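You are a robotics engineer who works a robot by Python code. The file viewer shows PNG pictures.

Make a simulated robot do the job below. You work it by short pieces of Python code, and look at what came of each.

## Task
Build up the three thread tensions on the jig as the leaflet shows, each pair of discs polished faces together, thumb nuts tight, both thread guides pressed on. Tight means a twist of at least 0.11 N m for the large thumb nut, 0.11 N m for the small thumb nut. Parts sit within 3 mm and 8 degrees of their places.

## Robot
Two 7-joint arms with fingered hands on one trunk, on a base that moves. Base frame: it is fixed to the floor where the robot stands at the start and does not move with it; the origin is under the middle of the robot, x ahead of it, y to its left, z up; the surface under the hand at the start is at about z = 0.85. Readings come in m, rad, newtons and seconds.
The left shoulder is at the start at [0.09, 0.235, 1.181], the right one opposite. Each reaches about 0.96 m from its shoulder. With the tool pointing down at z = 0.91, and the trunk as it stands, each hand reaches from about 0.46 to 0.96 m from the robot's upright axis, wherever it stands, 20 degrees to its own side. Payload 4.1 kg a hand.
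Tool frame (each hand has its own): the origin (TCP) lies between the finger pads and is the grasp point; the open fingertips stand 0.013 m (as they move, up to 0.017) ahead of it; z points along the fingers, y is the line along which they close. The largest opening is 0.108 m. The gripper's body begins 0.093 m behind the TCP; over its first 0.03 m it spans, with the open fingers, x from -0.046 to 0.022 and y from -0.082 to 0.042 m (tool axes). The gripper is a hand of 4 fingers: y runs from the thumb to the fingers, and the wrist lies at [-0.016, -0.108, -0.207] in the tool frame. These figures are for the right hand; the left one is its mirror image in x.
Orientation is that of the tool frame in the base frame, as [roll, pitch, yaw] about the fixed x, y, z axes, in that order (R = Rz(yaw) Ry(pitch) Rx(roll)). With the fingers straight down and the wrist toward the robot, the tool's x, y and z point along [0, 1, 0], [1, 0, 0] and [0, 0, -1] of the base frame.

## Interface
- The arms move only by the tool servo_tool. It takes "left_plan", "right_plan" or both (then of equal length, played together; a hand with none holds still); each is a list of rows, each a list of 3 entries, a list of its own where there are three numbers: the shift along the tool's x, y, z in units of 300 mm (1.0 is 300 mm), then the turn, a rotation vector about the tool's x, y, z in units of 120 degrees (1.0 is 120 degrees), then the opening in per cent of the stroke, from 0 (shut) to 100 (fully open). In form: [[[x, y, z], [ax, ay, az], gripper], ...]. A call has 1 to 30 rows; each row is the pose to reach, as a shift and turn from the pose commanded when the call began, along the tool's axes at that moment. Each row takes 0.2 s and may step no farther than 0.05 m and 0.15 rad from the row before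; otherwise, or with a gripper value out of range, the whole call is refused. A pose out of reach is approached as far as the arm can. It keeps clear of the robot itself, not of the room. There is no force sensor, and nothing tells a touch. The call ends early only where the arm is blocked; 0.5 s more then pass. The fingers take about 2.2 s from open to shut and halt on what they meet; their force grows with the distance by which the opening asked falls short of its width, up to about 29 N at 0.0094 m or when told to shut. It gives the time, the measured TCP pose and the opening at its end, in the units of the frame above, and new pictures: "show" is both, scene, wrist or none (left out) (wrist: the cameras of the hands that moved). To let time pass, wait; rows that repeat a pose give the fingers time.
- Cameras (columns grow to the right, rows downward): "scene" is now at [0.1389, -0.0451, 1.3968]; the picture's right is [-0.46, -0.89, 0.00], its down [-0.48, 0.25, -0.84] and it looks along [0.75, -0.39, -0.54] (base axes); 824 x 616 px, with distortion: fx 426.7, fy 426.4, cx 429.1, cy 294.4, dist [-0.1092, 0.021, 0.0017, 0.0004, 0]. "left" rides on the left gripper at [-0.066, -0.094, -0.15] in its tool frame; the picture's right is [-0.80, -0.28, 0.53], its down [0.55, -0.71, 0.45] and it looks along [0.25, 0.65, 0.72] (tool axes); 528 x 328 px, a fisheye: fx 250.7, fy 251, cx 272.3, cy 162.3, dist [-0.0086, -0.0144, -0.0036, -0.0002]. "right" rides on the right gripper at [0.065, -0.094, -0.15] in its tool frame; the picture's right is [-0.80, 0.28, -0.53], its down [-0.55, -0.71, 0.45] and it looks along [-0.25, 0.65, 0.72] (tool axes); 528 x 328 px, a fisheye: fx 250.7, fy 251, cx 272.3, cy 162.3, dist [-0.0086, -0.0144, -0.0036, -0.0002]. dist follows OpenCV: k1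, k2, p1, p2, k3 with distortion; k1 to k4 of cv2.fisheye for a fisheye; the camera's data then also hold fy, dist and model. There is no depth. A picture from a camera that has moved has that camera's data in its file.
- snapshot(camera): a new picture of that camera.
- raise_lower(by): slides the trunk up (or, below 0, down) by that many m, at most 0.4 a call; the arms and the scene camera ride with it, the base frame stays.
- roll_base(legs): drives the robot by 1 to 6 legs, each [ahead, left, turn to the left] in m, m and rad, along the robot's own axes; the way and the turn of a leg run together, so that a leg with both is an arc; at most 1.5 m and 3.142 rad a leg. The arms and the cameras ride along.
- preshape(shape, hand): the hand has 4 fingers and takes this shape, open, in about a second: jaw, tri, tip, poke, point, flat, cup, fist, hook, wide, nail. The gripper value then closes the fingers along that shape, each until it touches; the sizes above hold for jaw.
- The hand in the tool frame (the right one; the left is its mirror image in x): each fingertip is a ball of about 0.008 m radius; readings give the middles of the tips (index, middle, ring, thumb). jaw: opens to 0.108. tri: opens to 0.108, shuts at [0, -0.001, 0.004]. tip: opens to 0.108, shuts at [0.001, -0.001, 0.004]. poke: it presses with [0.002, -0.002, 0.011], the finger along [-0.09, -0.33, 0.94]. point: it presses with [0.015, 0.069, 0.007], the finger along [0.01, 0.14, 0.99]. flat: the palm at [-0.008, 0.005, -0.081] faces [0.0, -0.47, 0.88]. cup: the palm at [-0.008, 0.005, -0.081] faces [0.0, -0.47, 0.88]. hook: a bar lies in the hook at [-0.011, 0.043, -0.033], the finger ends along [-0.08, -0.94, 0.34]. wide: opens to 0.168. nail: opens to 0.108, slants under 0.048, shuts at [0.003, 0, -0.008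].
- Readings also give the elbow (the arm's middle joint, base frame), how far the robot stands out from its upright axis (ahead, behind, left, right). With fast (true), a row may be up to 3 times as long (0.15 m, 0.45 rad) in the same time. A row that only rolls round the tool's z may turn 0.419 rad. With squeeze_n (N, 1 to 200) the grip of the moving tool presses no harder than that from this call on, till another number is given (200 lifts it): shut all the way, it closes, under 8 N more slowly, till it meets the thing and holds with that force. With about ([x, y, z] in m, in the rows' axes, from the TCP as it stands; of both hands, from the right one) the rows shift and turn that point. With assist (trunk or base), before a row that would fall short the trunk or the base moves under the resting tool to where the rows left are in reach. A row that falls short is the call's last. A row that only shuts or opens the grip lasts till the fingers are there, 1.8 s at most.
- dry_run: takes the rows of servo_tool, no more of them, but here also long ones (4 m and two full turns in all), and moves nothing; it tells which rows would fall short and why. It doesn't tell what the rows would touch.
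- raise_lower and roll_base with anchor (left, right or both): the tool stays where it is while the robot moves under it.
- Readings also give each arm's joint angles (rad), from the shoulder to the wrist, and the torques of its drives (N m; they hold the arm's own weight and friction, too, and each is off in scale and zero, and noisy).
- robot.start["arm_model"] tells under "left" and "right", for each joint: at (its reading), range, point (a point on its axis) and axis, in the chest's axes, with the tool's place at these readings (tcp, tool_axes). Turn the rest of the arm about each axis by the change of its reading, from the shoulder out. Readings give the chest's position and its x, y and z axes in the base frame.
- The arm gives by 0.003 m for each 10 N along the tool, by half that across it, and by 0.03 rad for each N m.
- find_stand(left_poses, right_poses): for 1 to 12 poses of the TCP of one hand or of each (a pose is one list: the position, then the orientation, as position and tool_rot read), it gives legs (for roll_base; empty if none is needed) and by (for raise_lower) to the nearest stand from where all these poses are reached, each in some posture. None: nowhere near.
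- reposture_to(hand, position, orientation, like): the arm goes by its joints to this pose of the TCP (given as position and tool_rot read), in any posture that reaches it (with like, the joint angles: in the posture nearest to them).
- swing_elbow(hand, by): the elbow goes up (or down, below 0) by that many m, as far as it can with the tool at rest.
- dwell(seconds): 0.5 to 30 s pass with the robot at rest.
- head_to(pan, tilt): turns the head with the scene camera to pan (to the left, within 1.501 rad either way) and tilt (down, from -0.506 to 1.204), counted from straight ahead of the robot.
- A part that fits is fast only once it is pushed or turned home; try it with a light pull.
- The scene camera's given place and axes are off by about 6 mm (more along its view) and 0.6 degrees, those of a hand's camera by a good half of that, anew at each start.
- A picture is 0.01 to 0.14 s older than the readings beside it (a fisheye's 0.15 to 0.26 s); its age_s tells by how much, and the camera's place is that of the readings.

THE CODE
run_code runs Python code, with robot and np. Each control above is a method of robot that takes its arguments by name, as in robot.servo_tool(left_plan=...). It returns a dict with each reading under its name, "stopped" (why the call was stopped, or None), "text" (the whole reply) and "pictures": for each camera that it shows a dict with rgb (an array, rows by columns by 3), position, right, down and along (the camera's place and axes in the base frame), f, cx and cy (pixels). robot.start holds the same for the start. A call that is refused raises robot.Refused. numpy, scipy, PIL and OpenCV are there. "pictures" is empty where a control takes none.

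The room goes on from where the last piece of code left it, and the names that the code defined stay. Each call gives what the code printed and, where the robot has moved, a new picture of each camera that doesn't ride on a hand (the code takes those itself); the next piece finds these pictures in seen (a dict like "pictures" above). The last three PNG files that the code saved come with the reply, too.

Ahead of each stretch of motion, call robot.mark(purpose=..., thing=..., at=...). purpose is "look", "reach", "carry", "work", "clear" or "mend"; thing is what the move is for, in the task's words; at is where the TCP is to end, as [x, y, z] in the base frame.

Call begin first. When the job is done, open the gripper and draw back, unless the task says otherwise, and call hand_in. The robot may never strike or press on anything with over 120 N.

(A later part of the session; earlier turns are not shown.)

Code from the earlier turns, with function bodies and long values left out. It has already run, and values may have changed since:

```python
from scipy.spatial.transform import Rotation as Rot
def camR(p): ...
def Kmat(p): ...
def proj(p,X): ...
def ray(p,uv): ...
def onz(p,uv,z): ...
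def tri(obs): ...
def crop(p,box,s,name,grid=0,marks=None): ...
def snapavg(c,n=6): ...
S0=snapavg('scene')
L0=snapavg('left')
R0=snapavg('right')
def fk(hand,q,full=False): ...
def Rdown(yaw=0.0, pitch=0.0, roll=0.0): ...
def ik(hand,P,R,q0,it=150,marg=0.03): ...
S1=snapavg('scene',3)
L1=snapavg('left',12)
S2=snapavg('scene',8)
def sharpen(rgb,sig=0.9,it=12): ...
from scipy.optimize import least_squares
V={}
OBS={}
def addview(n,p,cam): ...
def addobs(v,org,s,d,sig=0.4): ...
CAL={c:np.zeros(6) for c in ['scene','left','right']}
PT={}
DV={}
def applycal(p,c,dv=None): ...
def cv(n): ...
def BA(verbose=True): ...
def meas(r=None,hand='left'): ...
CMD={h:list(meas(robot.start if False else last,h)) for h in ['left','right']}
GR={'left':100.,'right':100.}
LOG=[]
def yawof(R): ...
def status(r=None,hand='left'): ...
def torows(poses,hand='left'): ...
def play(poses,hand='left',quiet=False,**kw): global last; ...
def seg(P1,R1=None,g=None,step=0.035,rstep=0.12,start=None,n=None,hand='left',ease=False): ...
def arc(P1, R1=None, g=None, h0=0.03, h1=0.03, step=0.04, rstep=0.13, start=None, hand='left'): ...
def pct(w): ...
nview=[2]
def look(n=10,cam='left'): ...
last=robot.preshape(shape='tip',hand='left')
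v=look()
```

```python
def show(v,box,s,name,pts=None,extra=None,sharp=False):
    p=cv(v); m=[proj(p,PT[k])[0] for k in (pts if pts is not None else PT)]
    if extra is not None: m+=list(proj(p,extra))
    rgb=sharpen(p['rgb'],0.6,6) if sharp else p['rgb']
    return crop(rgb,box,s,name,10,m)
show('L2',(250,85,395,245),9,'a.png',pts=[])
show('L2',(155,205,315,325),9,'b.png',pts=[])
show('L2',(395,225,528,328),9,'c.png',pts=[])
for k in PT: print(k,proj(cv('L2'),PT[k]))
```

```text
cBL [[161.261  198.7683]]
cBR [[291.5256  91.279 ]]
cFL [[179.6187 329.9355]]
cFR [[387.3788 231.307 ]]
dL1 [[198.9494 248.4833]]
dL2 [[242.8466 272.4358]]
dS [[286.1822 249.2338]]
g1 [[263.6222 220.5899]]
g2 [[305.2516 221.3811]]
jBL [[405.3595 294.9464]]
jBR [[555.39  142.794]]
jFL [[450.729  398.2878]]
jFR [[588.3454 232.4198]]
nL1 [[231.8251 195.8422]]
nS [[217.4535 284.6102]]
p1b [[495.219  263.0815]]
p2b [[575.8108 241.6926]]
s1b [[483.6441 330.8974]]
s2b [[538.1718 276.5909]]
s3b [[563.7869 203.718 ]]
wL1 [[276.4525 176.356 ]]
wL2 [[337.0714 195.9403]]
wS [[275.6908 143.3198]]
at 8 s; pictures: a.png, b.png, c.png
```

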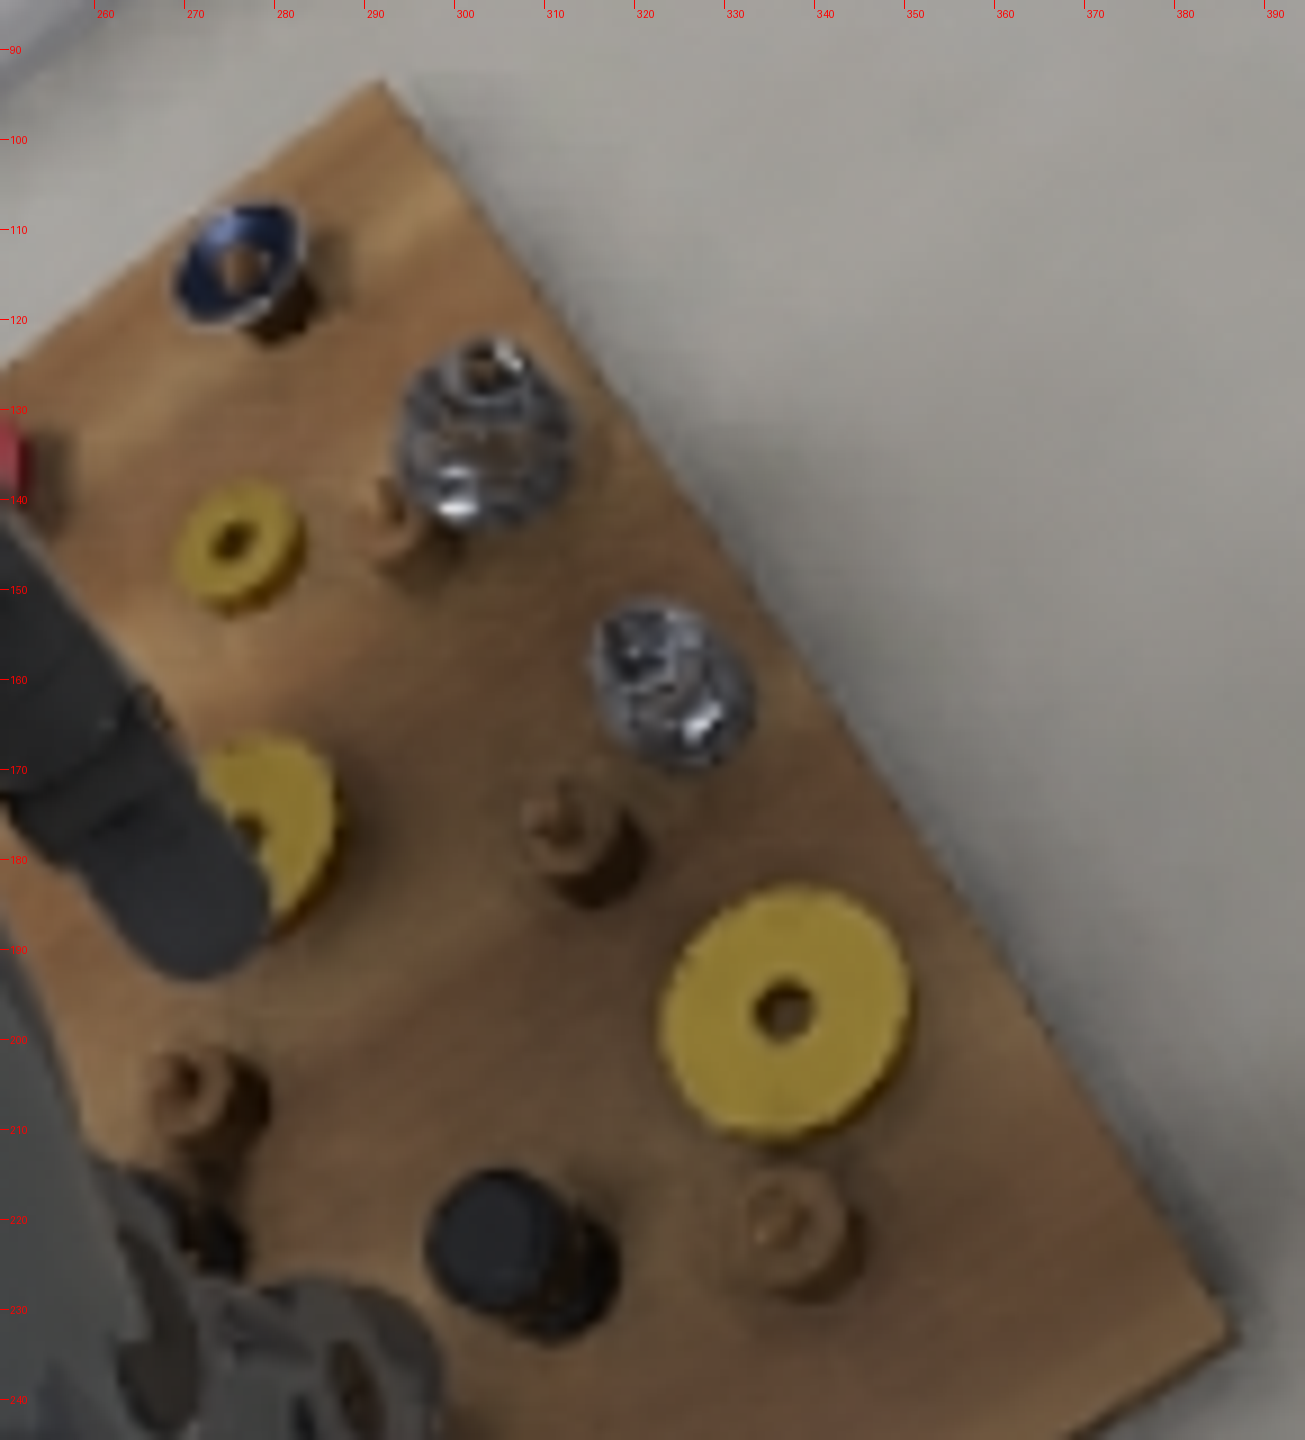

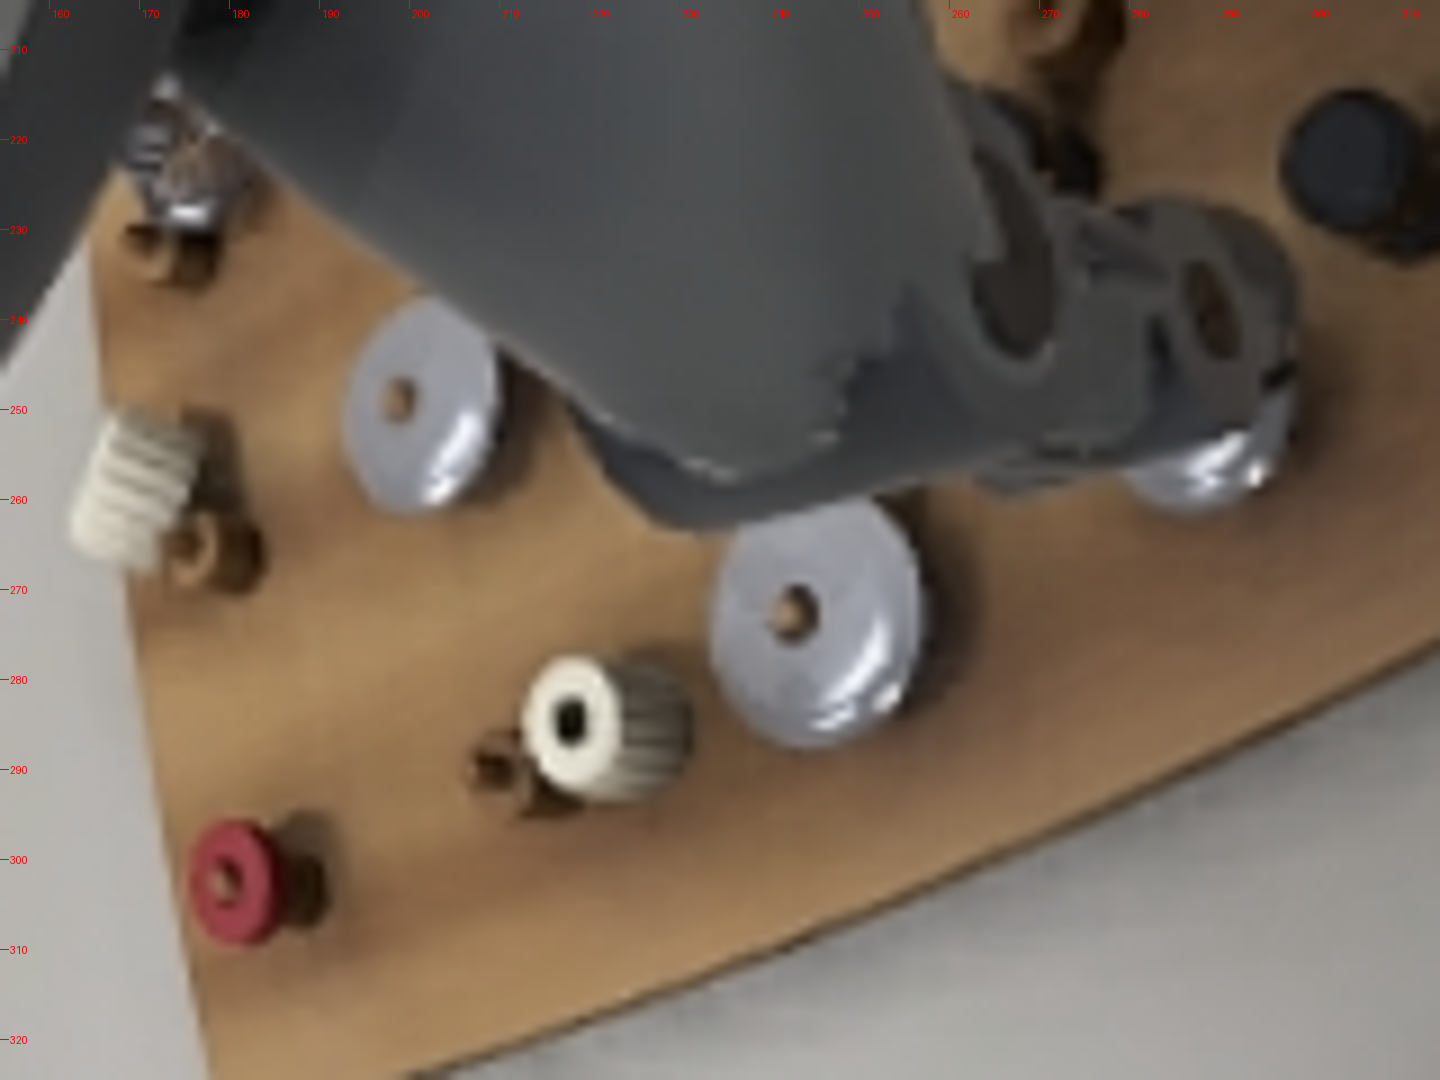

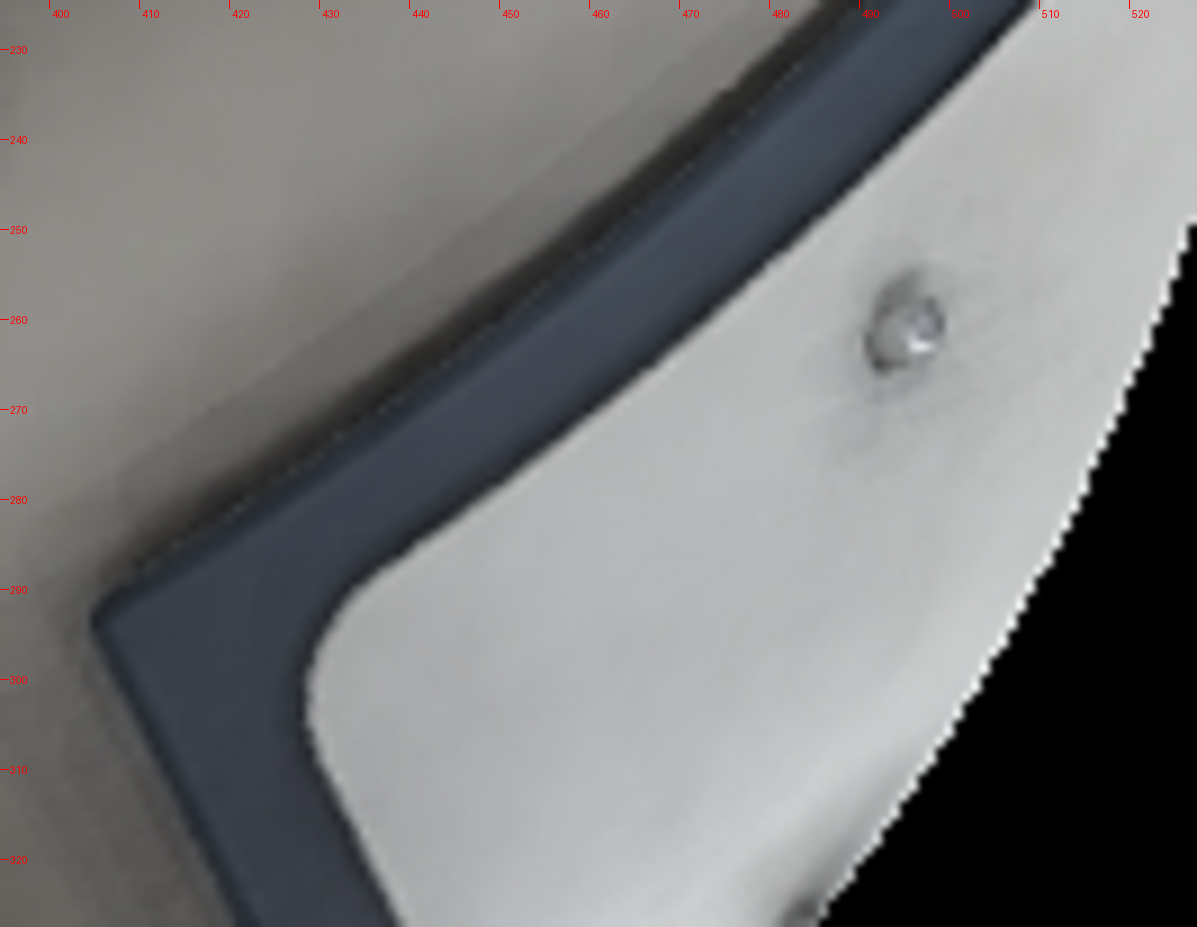

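```python
addobs('L2',(250,85),9,dict(wS=(234,541),wL2=(785,1010),g2=(492,1238),cBR=(382,76),cFR=(1241,1325)),0.35)
addobs('L2',(155,205),9,dict(dL1=(398,400),dL2=(795,614),nS=(571,721)),0.35)
addobs('L2',(395,225),9,dict(jBL=(94,622),p1b=(893,338)),0.6)
BA()
def toolpt(v,x):
    P,R=V[v]['tcp']; return P+np.atleast_2d(x)@R.T
def circ(c,r,n=24,R=None):
    a=np.linspace(0,2*np.pi,n,endpoint=False); X=np.c_[r*np.cos(a),r*np.sin(a),0*a]
    return np.array(c)+(X if R is None else X@R.T)
def ballout(v,c,r,n=24):
    p=cv(v); d=c-p['position']; d/=np.linalg.norm(d); a=np.cross(d,[0,0,1.]);a/=np.linalg.norm(a); b=np.cross(d,a)
    return circ(c,r,n,np.c_[a,b,d])
tp=toolpt('L2',V['L2']['tips'])
show('L2',(245,160,355,260),12,'a.png',extra=np.r_[ballout('L2',tp[0],.008),ballout('L2',tp[3],.008),circ(PT['g2'],.0065),circ(PT['g2']-[0,0,.016],.0065),circ(PT['wL2'],.0135)])
```

```text
L0 rms 0.11 dv [ 0.   0.1 -0.2  0.1  0.4  0.3] []
L1 rms 0.17 dv [ 0.   0.1 -0.   0.3  0.3  0.4] []
L2 rms 0.18 dv [-0.  -0.1  0.1 -0.2 -0.4 -0.5] []
R0 rms 0.44 dv [-0.  -0.1 -0.  -0.1  0.1 -0. ] [('jFR', array([ 1.2, -0.2]))]
S0 rms 0.19 dv [0.1 0.2 0.1 0.5 0.  0.3] []
S2 rms 0.22 dv [-0.  -0.  -0.  -0.1 -0.2 -0.2] [('jFL', array([0.1, 1. ]))]
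scene [ 0.6 -1.3 -5.4  3.5 -6.  14.8] +- [2.8 2.9 3.  3.4 3.3 3.7]
left [-1.3  1.3  0.2 -6.9 -2.4  2.1] +- [2.2 2.  2.6 3.1 2.3 2.5]
right [ 0.6  1.3  1.3 -2.2  0.8 -1.7] +- [2.3 2.4 2.9 4.3 4.3 4.2]
cBL [1.0176 0.0874 0.8581] [3.2 2.5 3.5]
cBR [ 1.0296 -0.2018  0.8571] [3.  2.3 3.4]
cFL [0.7859 0.0786 0.8563] [2.6 2.4 3.1]
cFR [ 0.7967 -0.2105  0.8561] [2.3 2.1 3. ]
dL1 [ 0.8779 -0.0061  0.8713] [2.4 2.3 2.9]
dL2 [ 0.8242 -0.064   0.8709] [2.3 2.2 2.9]
dS [ 0.8258 -0.1201  0.871 ] [2.4 2.2 3. ]
g1 [ 0.8656 -0.1073  0.8727] [2.5 2.3 3.1]
g2 [ 0.8406 -0.1486  0.8736] [2.3 2.2 3. ]
jBL [ 0.7389 -0.2005  0.8685] [2.2 2.1 2.9]
jBR [ 0.747  -0.4092  0.8687] [2.6 2.3 3.6]
jFL [ 0.6162 -0.205   0.8685] [2.3 2.1 3.1]
jFR [ 0.6234 -0.4131  0.8701] [3.3 2.5 4.7]
nL1 [ 0.9186 -0.0755  0.8722] [2.6 2.3 3.1]
nS [ 0.823  -0.0265  0.8719] [2.3 2.3 2.9]
p1b [ 0.7169 -0.2749  0.8751] [2.2 2.1 2.9]
p2b [ 0.6522 -0.3706  0.8752] [3.2 2.3 4.4]
s1b [ 0.6711 -0.245   0.876 ] [2.3 2.1 3.1]
s2b [ 0.6732 -0.3072  0.8762] [2.4 2.1 3.2]
s3b [ 0.6996 -0.3686  0.8758] [2.5 2.2 3.4]
wL1 [ 0.9127 -0.1351  0.8632] [2.7 2.3 3.2]
wL2 [ 0.8509 -0.1855  0.8636] [2.4 2.2 3.1]
wS [ 0.9559 -0.1499  0.8637] [2.7 2.3 3.2]
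at 8 s; pictures: a.png
```

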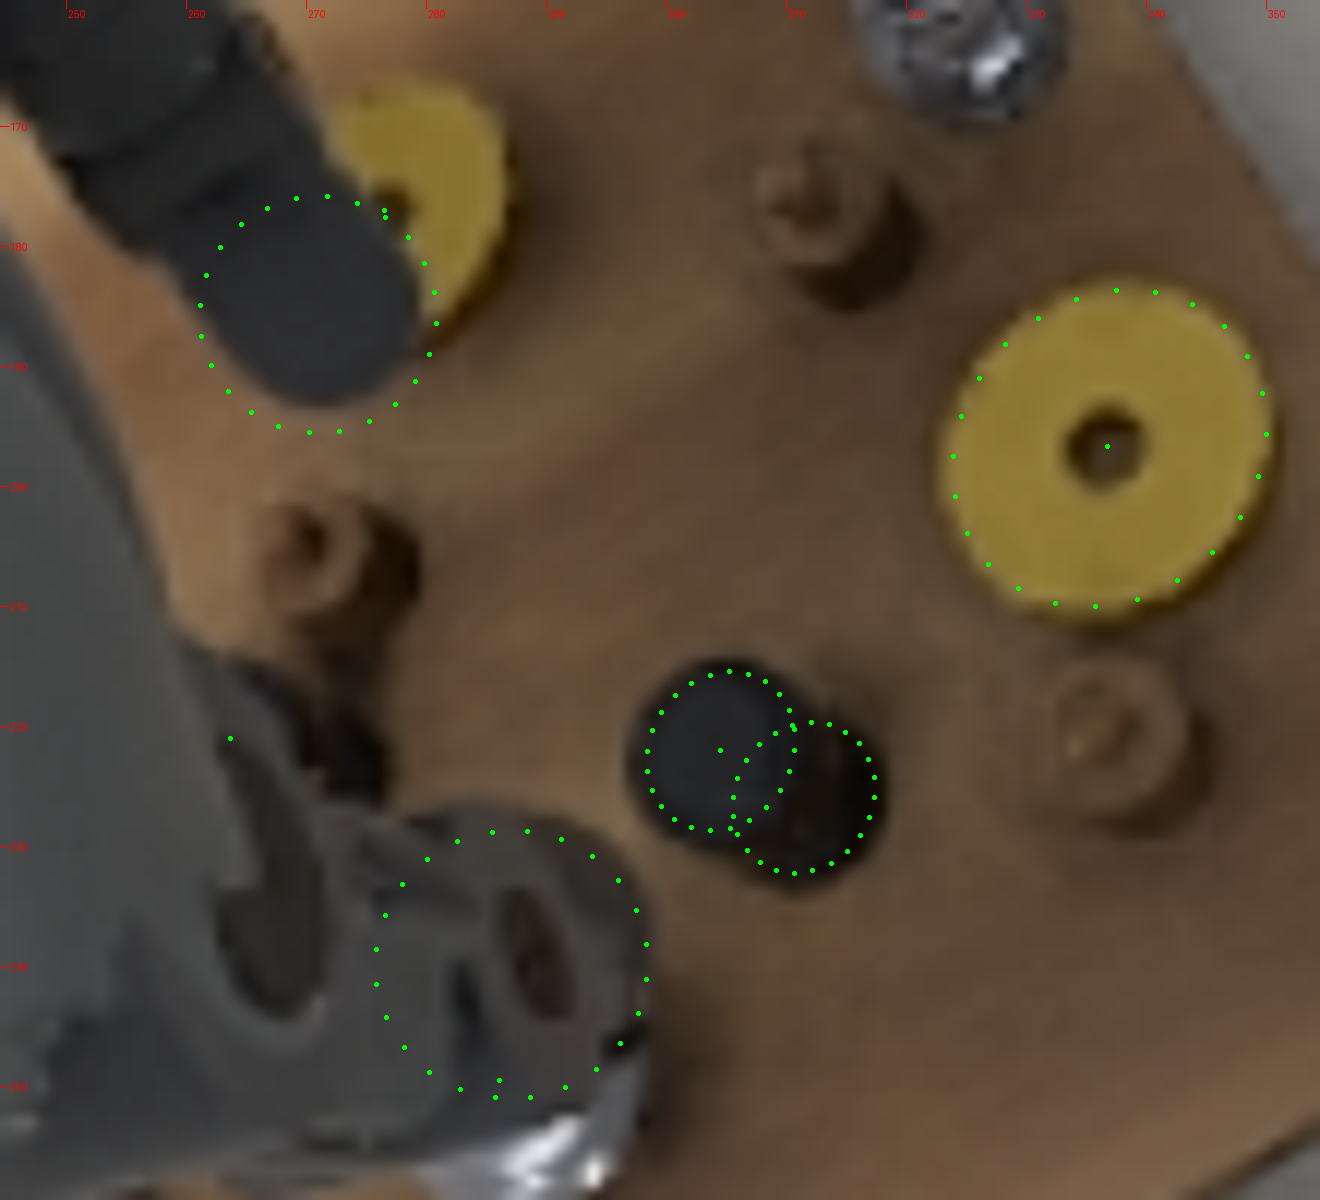

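```python
FT=[('L2',V['L2']['tips'][0],np.array([271.1,185.1]),0.6)]
def BA(verbose=True,only=None):
    pts=sorted({k for v,k in OBS if sum(1 for vv,kk in OBS if kk==k)>=2}); vs=sorted({v for v,k in OBS if k in pts}); cams=['scene','left','right']
    for k in pts:
        if k not in PT: PT[k]=tri([(cv(v),OBS[(v,kk)][0]) for v,kk in OBS if kk==k])[0]
    x0=np.r_[np.concatenate([CAL[c] for c in cams]),np.concatenate([DV.get(v,np.zeros(6)) for v in vs]),np.concatenate([PT[k] for k in pts])]
    byv={v:[k for vv,k in OBS if vv==v and k in pts] for v in vs}
    uv={v:np.array([OBS[(v,k)][0] for k in byv[v]]) for v in vs}; sg={v:np.array([OBS[(v,k)][1] for k in byv[v]]) for v in vs}
    idx={v:[pts.index(k) for k in byv[v]] for v in vs}
    def f(x,split=False):
        C={c:x[6*i:6*i+6] for i,c in enumerate(cams)}; D=x[18:18+6*len(vs)].reshape(-1,6); X=x[18+6*len(vs):].reshape(-1,3); res=[];out={}
        for i,v in enumerate(vs):
            e=proj(applycal(V[v],C[V[v]['cam']],D[i]),X[idx[v]])-uv[v]; out[v]=e
            res.append((e/sg[v][:,None]).ravel())
            res.append(D[i]/(np.r_[[.0003]*3,[.001]*3] if v[1:]!='0' else np.r_[[.0007]*3,[.0012]*3]))
        for v,t,u,s_ in FT:
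            res.append((proj(applycal(V[v],C['left']),toolpt(v,t))[0]-u)/s_)
        res.append(C['scene']/np.r_[.005,.005,.008,[.008]*3]);res.append(C['left']/np.r_[.003,.003,.004,[.005]*3]);res.append(C['right']/np.r_[.003,.003,.004,[.005]*3])
        return out if split else np.concatenate(res)
    s=least_squares(f,x0,x_scale=0.001,loss='soft_l1',f_scale=2.0)
    x=s.x
    for i,c in enumerate(cams): CAL[c]=x[6*i:6*i+6]
    for i,v in enumerate(vs): DV[v]=x[18+6*i:24+6*i]
    cov=np.linalg.inv(s.jac.T@s.jac); sd=np.sqrt(np.diag(cov))
    for i,k in enumerate(pts): PT[k]=x[18+6*len(vs):].reshape(-1,3)[i]
    if verbose:
        o=f(x,True)
        for v in vs: print(v,'rms',np.sqrt((o[v]**2).mean()).round(2),'dv',(DV[v]*1000).round(1),[(k,e.round(1)) for k,e in zip(byv[v],o[v]) if np.abs(e).max()>0.9])
        for i,c in enumerate(cams[:2]): print(c,(CAL[c]*1000).round(1),'+-',(sd[6*i:6*i+6]*1000).round(1))
        for i,k in enumerate(pts):
            if only is None or k in only: print(k,PT[k],(sd[18+6*len(vs):].reshape(-1,3)[i]*1000).round(1))
BA(only=['g1','g2','cFR','p1b','p2b'])
PIN=np.array([0.0008,-0.0007,0.0035])   # pinch centre in the tool frame
def tcp_for(X,R,pin=None): return np.array(X)-R@(PIN if pin is None else pin)
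R=Rdown(0); X=PT['g2']+[0,0,-0.0045]
T=tcp_for(X,R)+[0.0005,0.0005,-0.0005]; print(T)
play(seg(T+[0,0,0.012],R,pct(0.03),step=0.02)+seg(T,R,pct(0.03),step=0.006,start=(T+[0,0,0.012],R,pct(0.03))))
v=look(); tp=toolpt(v,V[v]['tips'])
show(v,(230,155,350,265),10,'a.png',extra=np.r_[ballout(v,tp[0],.007),ballout(v,tp[3],.007),circ(PT['g2'],.0075)])
crop(snapavg('scene',2),(290,250,390,350),10,'b.png',10)
```

```text
L0 rms 0.11 dv [-0.   0.1 -0.2  0.1  0.4  0.2] []
L1 rms 0.17 dv [ 0.   0.1 -0.   0.3  0.3  0.4] []
L2 rms 0.18 dv [-0.  -0.1  0.1 -0.2 -0.4 -0.5] []
R0 rms 0.44 dv [-0.  -0.1 -0.  -0.1  0.1 -0. ] [('jFR', array([ 1.2, -0.2]))]
S0 rms 0.19 dv [0.  0.2 0.1 0.4 0.  0.3] []
S2 rms 0.22 dv [-0.  -0.  -0.  -0.1 -0.2 -0.2] [('jFL', array([0.1, 1. ]))]
scene [ 0.5 -1.2 -5.5  3.3 -6.1 14.7] +- [2.6 2.5 2.8 3.3 3.2 3.6]
left [-1.3  1.6  0.1 -7.  -2.4  2. ] +- [0.7 0.8 2.6 3.  2.3 2.4]
cFR [ 0.7965 -0.2103  0.856 ] [1.7 1.  2.5]
g1 [ 0.8653 -0.1071  0.8726] [1.9 1.1 2.5]
g2 [ 0.8404 -0.1484  0.8735] [1.7 1.1 2.4]
p1b [ 0.7167 -0.2747  0.875 ] [1.6 1.1 2.5]
p2b [ 0.652  -0.3705  0.875 ] [3.  1.6 4.2]
[ 0.8416 -0.1487  0.872 ]
t=9.4 P=[ 0.8395 -0.1484  0.8715] yaw=0.0 dP(mm)=[-2.1  0.3 -0.5] dR(mrad)=[3. 2. 0.] w=0.03 stopped=None
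  tips [[0.0003, 0.0233, 0.0036], [0.0103, -0.0033, -0.0512], [0.0272, -0.0079, -0.0595], [0.0006, -0.0241, 0.0036]] 
  q [0.974, 0.614, -0.993, 1.719, 0.559, -1.424, 1.166] elbow [0.5216, 0.1316, 1.0185] tau [14.97, 3.61, 9.67, 2.94, -1.14, 0.33, 0.24]
view L3
at 9 s; pictures: scene, a.png, b.png
```

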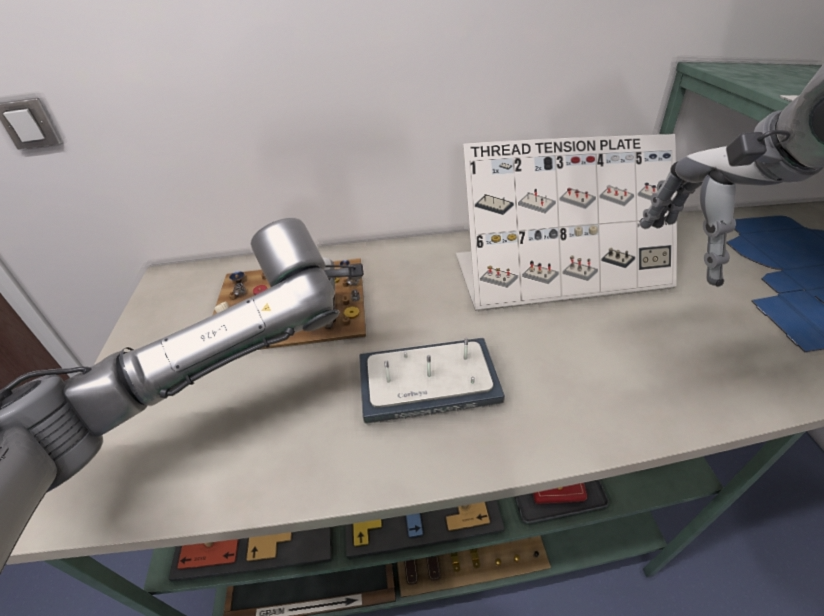

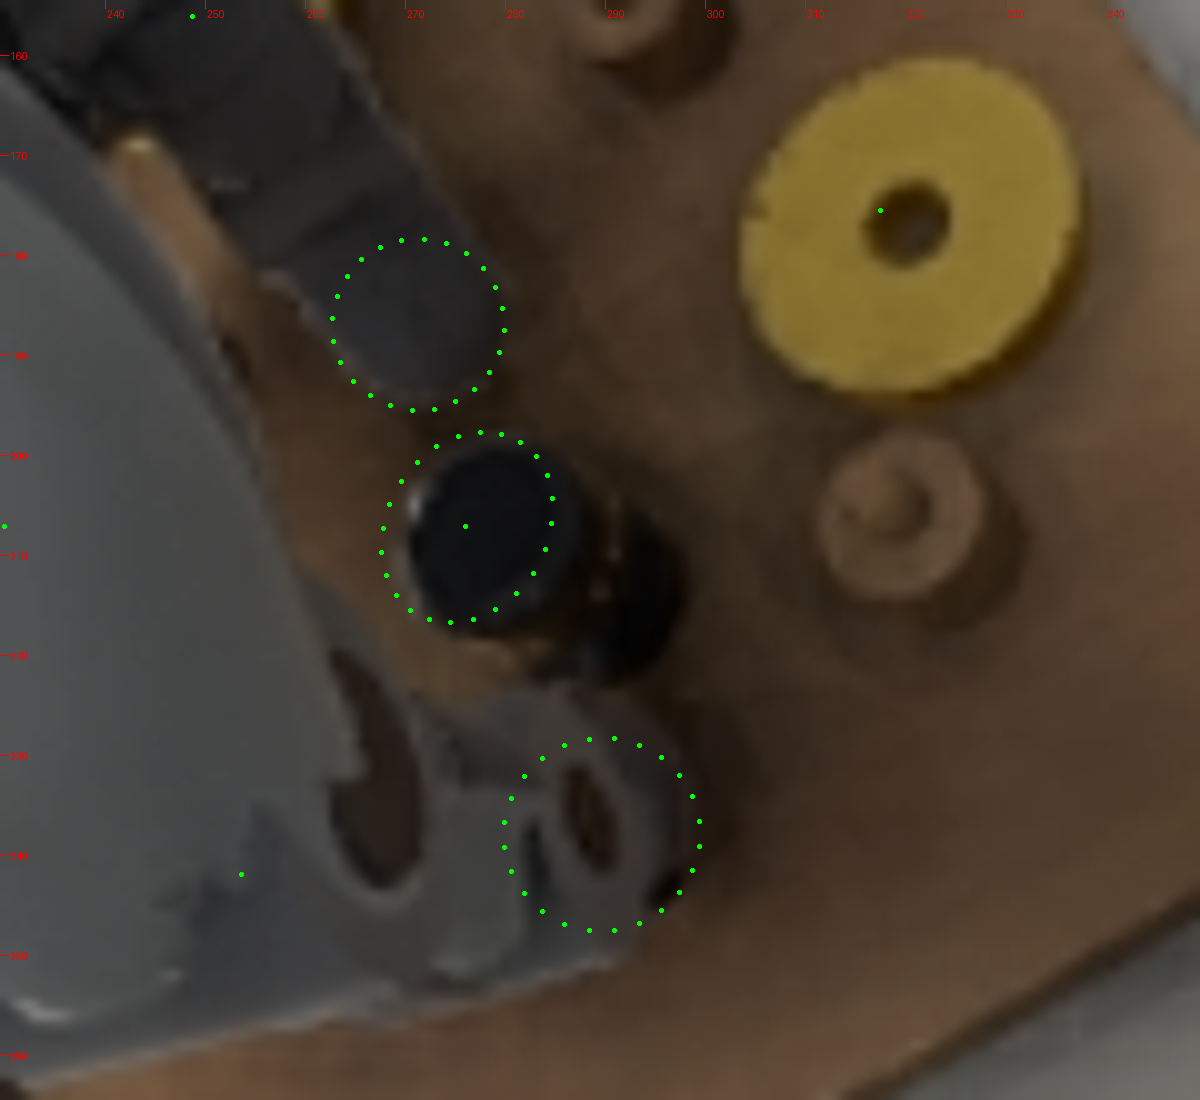

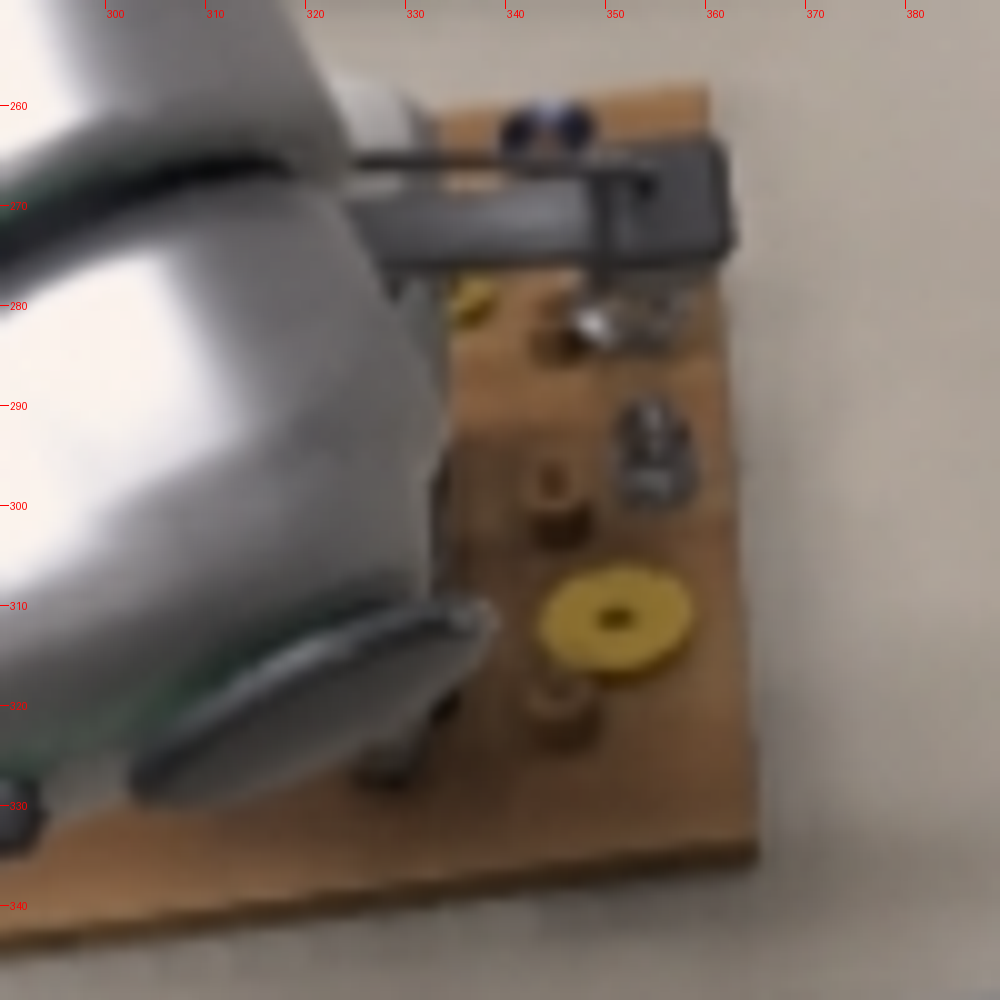

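```python
for i in range(3):
    r=robot.snapshot(camera='left'); p=r['pictures']['left']
    print([k for k in r.keys()][:6],p['position'],p['along'],p['age_s'],r.get('left_position'),r.get('time_s'))
print(V['L3']['position'],V['L3']['along'],V['L3']['diff'])
for v in ['L1','L2','L3']:
    if 'tcp' in V[v]:
        P,R=V[v]['tcp']; print(v,R.T@(V[v]['position']-P),(R.T@camR(V[v])).ravel())
show('L3',(290,50,440,230),7,'a.png',pts=['cBR','cFR','wS','wL2'])
show('L3',(120,220,300,328),8,'b.png',pts=['nS','dL2','dL1'])
show('L3',(400,170,528,328),7,'c.png',pts=['jBL','p1b'])
```

```text
['stopped', 'text', 'taken', 'pictures'] [ 0.7469 -0.2141  1.0231] [ 0.6467  0.2519 -0.72  ] 0.211 None None
['stopped', 'text', 'taken', 'pictures'] [ 0.7469 -0.2141  1.0231] [ 0.6467  0.2519 -0.72  ] 0.211 None None
['stopped', 'text', 'taken', 'pictures'] [ 0.7469 -0.2141  1.0231] [ 0.6467  0.2519 -0.72  ] 0.211 None None
[ 0.7469 -0.2141  1.0231] [ 0.6467  0.2519 -0.72  ] 12.75767199433358
L2 [-0.0646 -0.0927 -0.15  ] [-0.7992  0.547   0.2494 -0.2829 -0.7082  0.6468  0.5304  0.4463  0.7208]
L3 [-0.0652 -0.0929 -0.1516] [-0.7977  0.549   0.2496 -0.2838 -0.7069  0.6479  0.5321  0.446   0.7197]
at 9 s; pictures: a.png, b.png, c.png
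```

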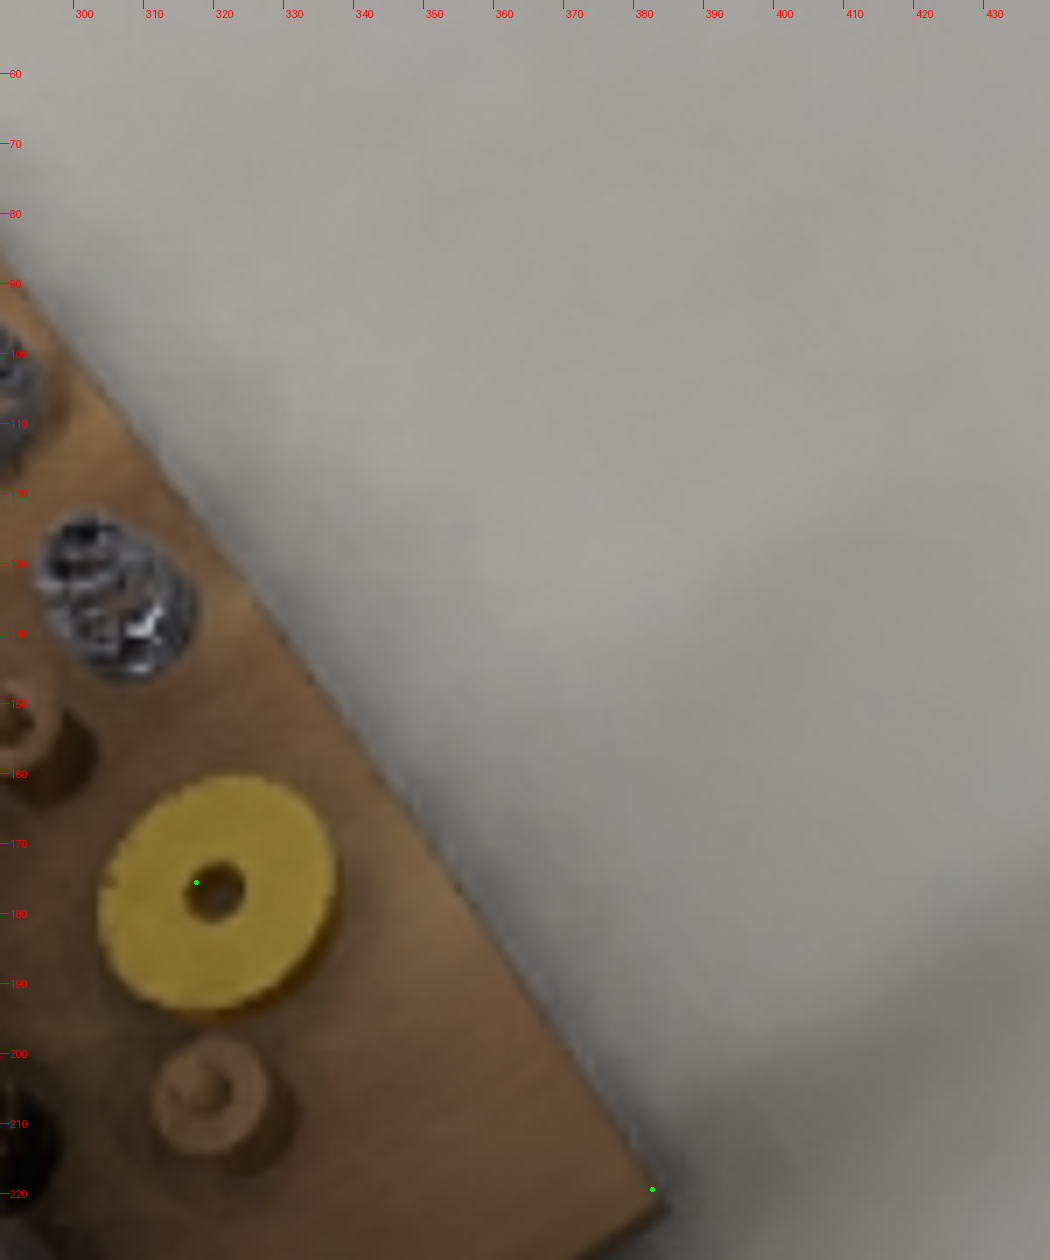

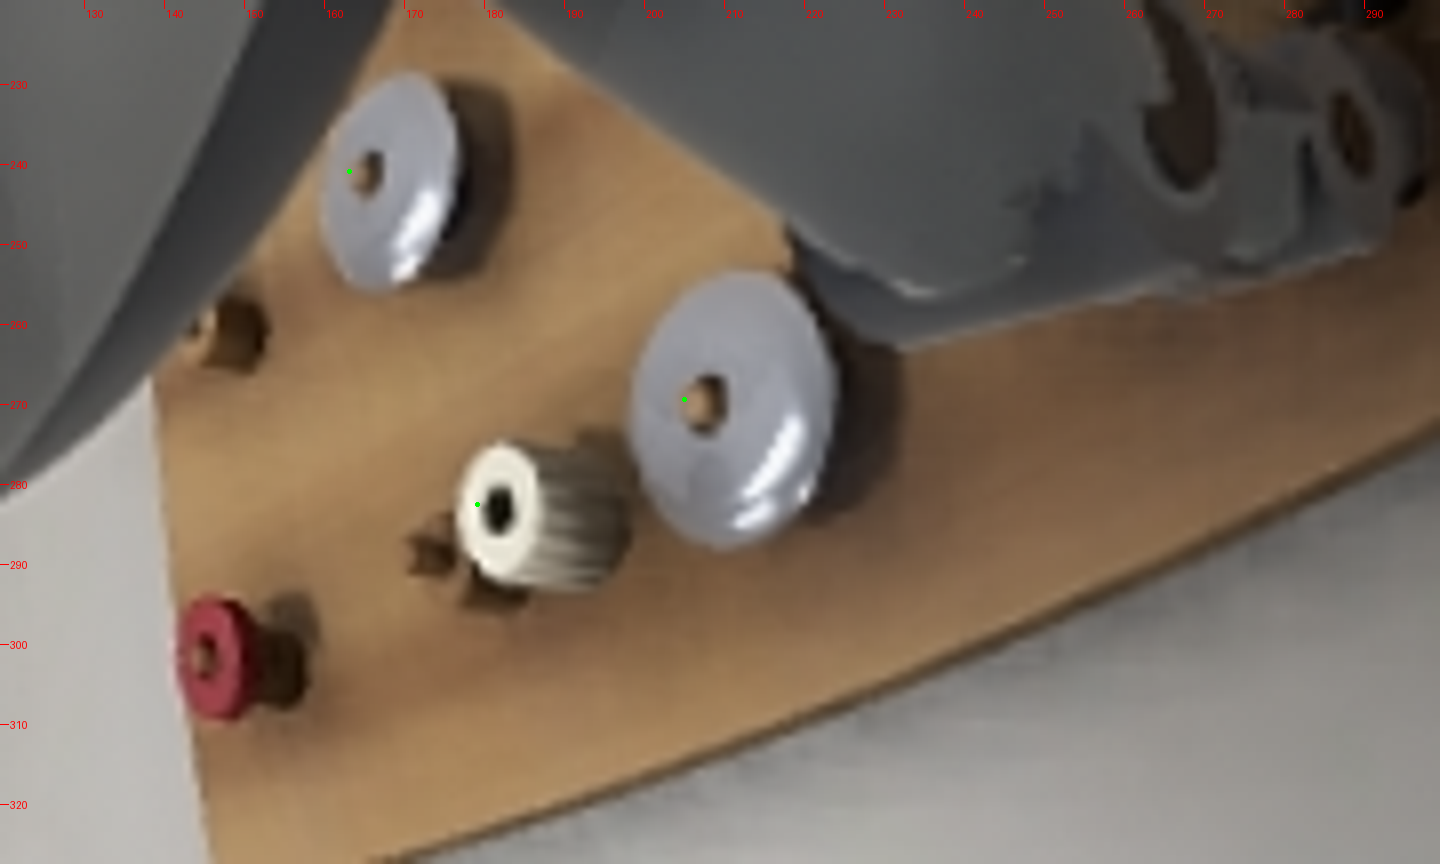

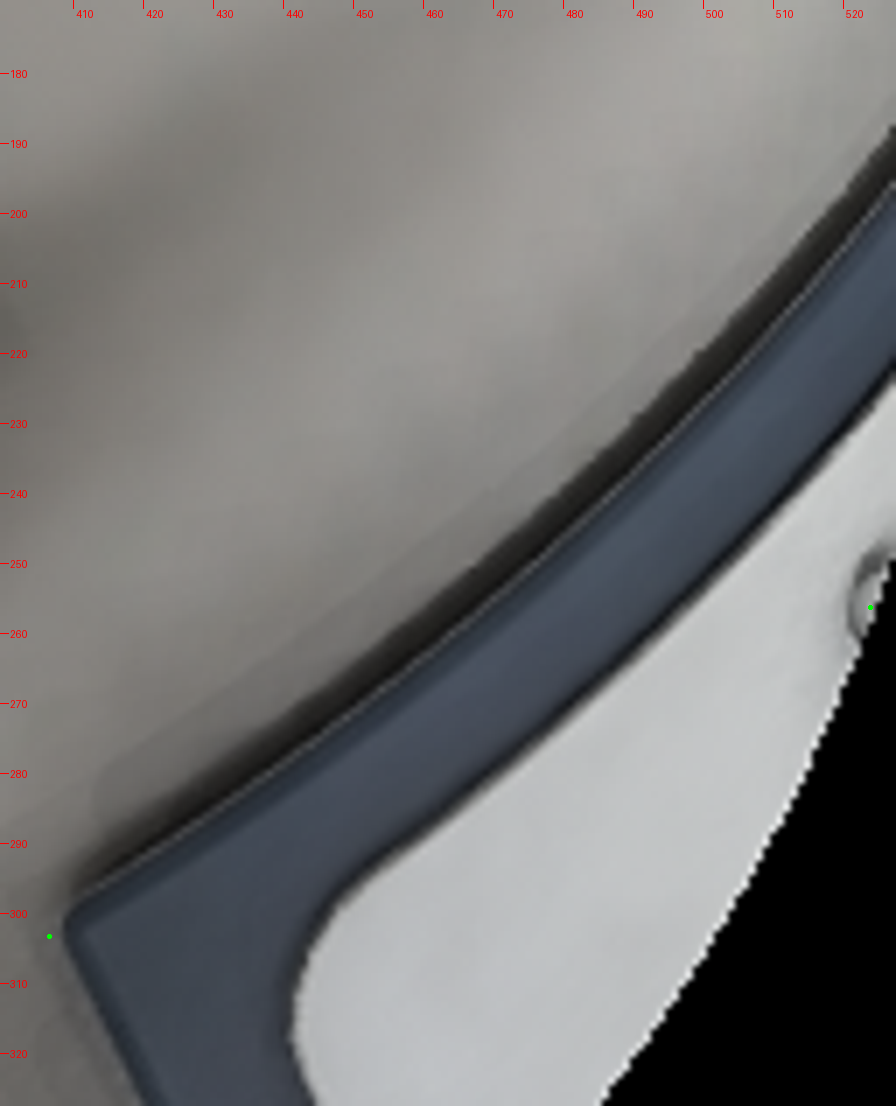

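```python
print(r['text'],r['taken'])
addobs('L3',(290,50),7,dict(wL2=(214,891),cFR=(668,1200)),0.35)
addobs('L3',(120,220),8,dict(dL1=(366,173),dL2=(706,405),nS=(499,510)),0.35)
addobs('L3',(400,170),7,dict(jBL=(68,928)),0.8)
addobs('L3',(230,155),10,dict(g2=(489,538)),0.4)
import inspect
DVS=np.r_[[.0007]*3,[.002]*3]
def BA(verbose=True,only=None,views=None):
    pts=sorted({k for v,k in OBS if sum(1 for vv,kk in OBS if kk==k)>=2}); vs=sorted({v for v,k in OBS if k in pts}); cams=['scene','left','right']
    for k in pts:
        if k not in PT: PT[k]=tri([(cv(v),OBS[(v,kk)][0]) for v,kk in OBS if kk==k])[0]
    x0=np.r_[np.concatenate([CAL[c] for c in cams]),np.concatenate([DV.get(v,np.zeros(6)) for v in vs]),np.concatenate([PT[k] for k in pts])]
    byv={v:[k for vv,k in OBS if vv==v and k in pts] for v in vs}
    uv={v:np.array([OBS[(v,k)][0] for k in byv[v]]) for v in vs}; sg={v:np.array([OBS[(v,k)][1] for k in byv[v]]) for v in vs}
    idx={v:[pts.index(k) for k in byv[v]] for v in vs}
    def f(x,split=False):
        C={c:x[6*i:6*i+6] for i,c in enumerate(cams)}; D=x[18:18+6*len(vs)].reshape(-1,6); X=x[18+6*len(vs):].reshape(-1,3); res=[];out={}
        for i,v in enumerate(vs):
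            e=proj(applycal(V[v],C[V[v]['cam']],D[i]),X[idx[v]])-uv[v]; out[v]=e
            res.append((e/sg[v][:,None]).ravel())
            res.append(D[i]/DVS)
        for t,u,s_ in FT2:
            res.append((proj(applycal(NOM,C['left']),t)[0]-u)/s_)
        res.append(C['scene']/np.r_[.005,.005,.008,[.008]*3]);res.append(C['left']/np.r_[.003,.003,.004,[.005]*3]);res.append(C['right']/np.r_[.003,.003,.004,[.005]*3])
        return out if split else np.concatenate(res)
    s=least_squares(f,x0,x_scale=0.001,loss='soft_l1',f_scale=2.0)
    x=s.x
    for i,c in enumerate(cams): CAL[c]=x[6*i:6*i+6]
    for i,v in enumerate(vs): DV[v]=x[18+6*i:24+6*i]
    cov=np.linalg.inv(s.jac.T@s.jac); sd=np.sqrt(np.diag(cov))
    for i,k in enumerate(pts): PT[k]=x[18+6*len(vs):].reshape(-1,3)[i]
    if verbose:
        o=f(x,True)
        for v in vs:
            if views is None or v in views: print(v,'rms',np.sqrt((o[v]**2).mean()).round(2),'dv',(DV[v]*1000).round(1),[(k,e.round(1)) for k,e in zip(byv[v],o[v]) if np.abs(e).max()>0.9])
        for i,c in enumerate(cams[:2]): print(c,(CAL[c]*1000).round(1),'+-',(sd[6*i:6*i+6]*1000).round(1))
        for i,k in enumerate(pts):
            if only is None or k in only: print(k,PT[k],(sd[18+6*len(vs):].reshape(-1,3)[i]*1000).round(1))
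ms=[]
for v,tc in [('L0',meas(robot.start)),('L2',V['L2']['tcp']),('L3',V['L3']['tcp']),('L1',(np.array([0.7621,-0.0582,1.1488]),Rot.from_euler('xyz',[-3.141,-0.003,1.571]).as_matrix()))]:
    P,R=tc; ms.append((R.T@(V[v]['position']-P),R.T@camR(V[v]))); print(v,ms[-1][0],ms[-1][1].ravel())
Rm=Rot.from_matrix([m[1] for m in ms]).mean().as_matrix()
NOM=dict(V['L2']); NOM.update(position=np.array([-0.0655,-0.0937,-0.1502]),right=Rm[:,0],down=Rm[:,1],along=Rm[:,2])
FT2=[(V['L2']['tips'][0],np.array([271.1,185.1]),0.8),(V['L3']['tips'][0],np.array([271.2,186.3]),0.8)]
BA(only=['g1','g2','cFR','p1b','p2b'])
def toolcam(): return applycal(NOM,CAL['left'])
def tcp_vis(v):
    p=cv(v); t=toolcam(); R=camR(p)@camR(t).T
    return p['position']-R@t['position'],R
for v in ['L2','L3']:
    P,R=tcp_vis(v); print(v,P,V[v]['tcp'][0],'g2 in tool',R.T@(PT['g2']-P))
```

```text
taken 
L0 [-0.0646 -0.0925 -0.1518] [-0.7981  0.5479  0.2506 -0.2818 -0.7071  0.6485  0.5326  0.447   0.7187]
L2 [-0.0646 -0.0927 -0.15  ] [-0.7992  0.547   0.2494 -0.2829 -0.7082  0.6468  0.5304  0.4463  0.7208]
L3 [-0.0652 -0.0929 -0.1516] [-0.7977  0.549   0.2496 -0.2838 -0.7069  0.6479  0.5321  0.446   0.7197]
L1 [-0.0657 -0.0929 -0.1506] [-0.7993  0.548   0.2464 -0.284  -0.7059  0.6489  0.5295  0.4487  0.7199]
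L0 rms 0.12 dv [-0.1  0.2 -0.2  0.8  1.3  0.7] []
L1 rms 0.17 dv [ 0.1 -0.  -0.2  0.4  0.7  0.5] []
L2 rms 0.15 dv [-0.4 -0.3 -0.4 -1.5 -0.4 -1.5] []
L3 rms 0.28 dv [ 0.4  0.2  0.9  0.6 -0.8  0.6] []
R0 rms 0.44 dv [-0.  -0.1 -0.  -0.4  0.3 -0. ] [('jFR', array([ 1.3, -0.2]))]
S0 rms 0.2 dv [-0.   0.1  0.1  0.7 -0.1  0.4] []
S2 rms 0.22 dv [ 0.  -0.1 -0.1 -0.1 -0.4 -0.5] [('jFL', array([0.1, 0.9]))]
scene [-0.1 -1.3 -6.5  2.8 -5.3 13.7] +- [2.7 2.8 2.9 3.6 3.4 4. ]
left [-2.6  1.4  0.8 -7.3 -0.8  1.7] +- [0.7 0.8 2.7 3.4 2.6 2.8]
cFR [ 0.7968 -0.2101  0.8552] [1.8 1.1 2.7]
g1 [ 0.8662 -0.1067  0.8714] [2.1 1.2 2.7]
g2 [ 0.841  -0.1479  0.8726] [1.8 1.1 2.6]
p1b [ 0.7169 -0.2746  0.8742] [1.8 1.2 2.7]
p2b [ 0.6523 -0.3707  0.8741] [3.1 1.7 4.4]
L2 [ 0.8348 -0.1509  0.9302] [ 0.8343 -0.1511  0.931 ] g2 in tool [0.0029 0.0063 0.0576]
L3 [ 0.8408 -0.1477  0.874 ] [ 0.8395 -0.1484  0.8715] g2 in tool [-0.0003  0.0002  0.0014]
at 9 s; pictures: none, as the robot has not moved
```

```python
P=CMD['left'][0]+[0.0003,-0.0003,-0.0022]
play([(P,CMD['left'][1],pct(0.024)),(P,CMD['left'][1],0)],squeeze_n=20)
print(last['text'])
v=look(); tp=toolpt(v,V[v]['tips'])
show(v,(230,155,350,265),10,'a.png',extra=np.r_[ballout(v,tp[0],.007),ballout(v,tp[3],.007),circ(PT['g2'],.0075)])
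P,R=V[v]['tcp']; print(R.T@(V[v]['position']-P))
```

```text
t=10.5 P=[ 0.8408 -0.1479  0.8689] yaw=0.0 dP(mm)=[-1.1  1.1 -0.9] dR(mrad)=[3. 1. 0.] w=0.0188 stopped=None
  tips [[-0.0015, 0.0126, 0.0021], [0.0094, -0.0044, -0.059], [0.027, -0.0066, -0.0657], [-0.0015, -0.0114, 0.0013]] 
  q [0.972, 0.613, -0.995, 1.712, 0.555, -1.419, 1.164] elbow [0.5219, 0.1312, 1.0192] tau [15.84, 3.49, 8.95, 3.31, -1.17, 0.54, 0.12]
time_s: 10.5
left_position: [0.8408, -0.1479, 0.8689]
left_tool_rot: [-3.141, -0.003, 1.571]
left_grip_width: 0.0188
left_shape: tip
left_fingertips: [[-0.0015, 0.0126, 0.0021], [0.0094, -0.0044, -0.059], [0.027, -0.0066, -0.0657], [-0.0015, -0.0114, 0.0013]]
left_joint angles: [0.972, 0.613, -0.995, 1.712, 0.555, -1.419, 1.164]
left_joint torques: [15.84, 3.49, 8.95, 3.31, -1.17, 0.54, 0.12]
left_elbow: [0.5219, 0.1312, 1.0192]
right_position: [0.6296, -0.6106, 1.1112]
right_tool_rot: [-3.139, -0.001, 1.573]
right_grip_width: 0.1075
right_shape: jaw
right_fingertips: [[0.009, 0.0608, 0.004], [-0.0098, 0.0622, 0.0039], [-0.0276, 0.0619, -0.0004], [-0.007, -0.0608, 0.0018]]
right_joint angles: [0.749, 1.597, -0.269, 2.033, -1.688, 1.415, -2.461]
right_joint torques: [10.18, 12.98, 7.99, -1.91, 0.39, -0.47, 0.03]
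right_elbow: [0.2998, -0.8603, 1.2261]
left joints allow a turn about the tool's z of: [2.269, -2.094]
trunk travel left (down, up): [-0.675, 0.265]
robot x, y, heading: [0.1139, -0.2477, 0.001]
stands out: [0.771, 0.289, 0.456, 0.678]
chest position: [0.1212, -0.2517, 1.1685]
chest axes: [[1.0, 0.0005, -0.0038], [-0.0004, 1.0, 0.0013], [0.0038, -0.0012, 1.0]]
head pan, tilt: [-0.122, 0.7]
view L4
[-0.065  -0.0926 -0.1534]
at 10 s; pictures: scene, a.png
```

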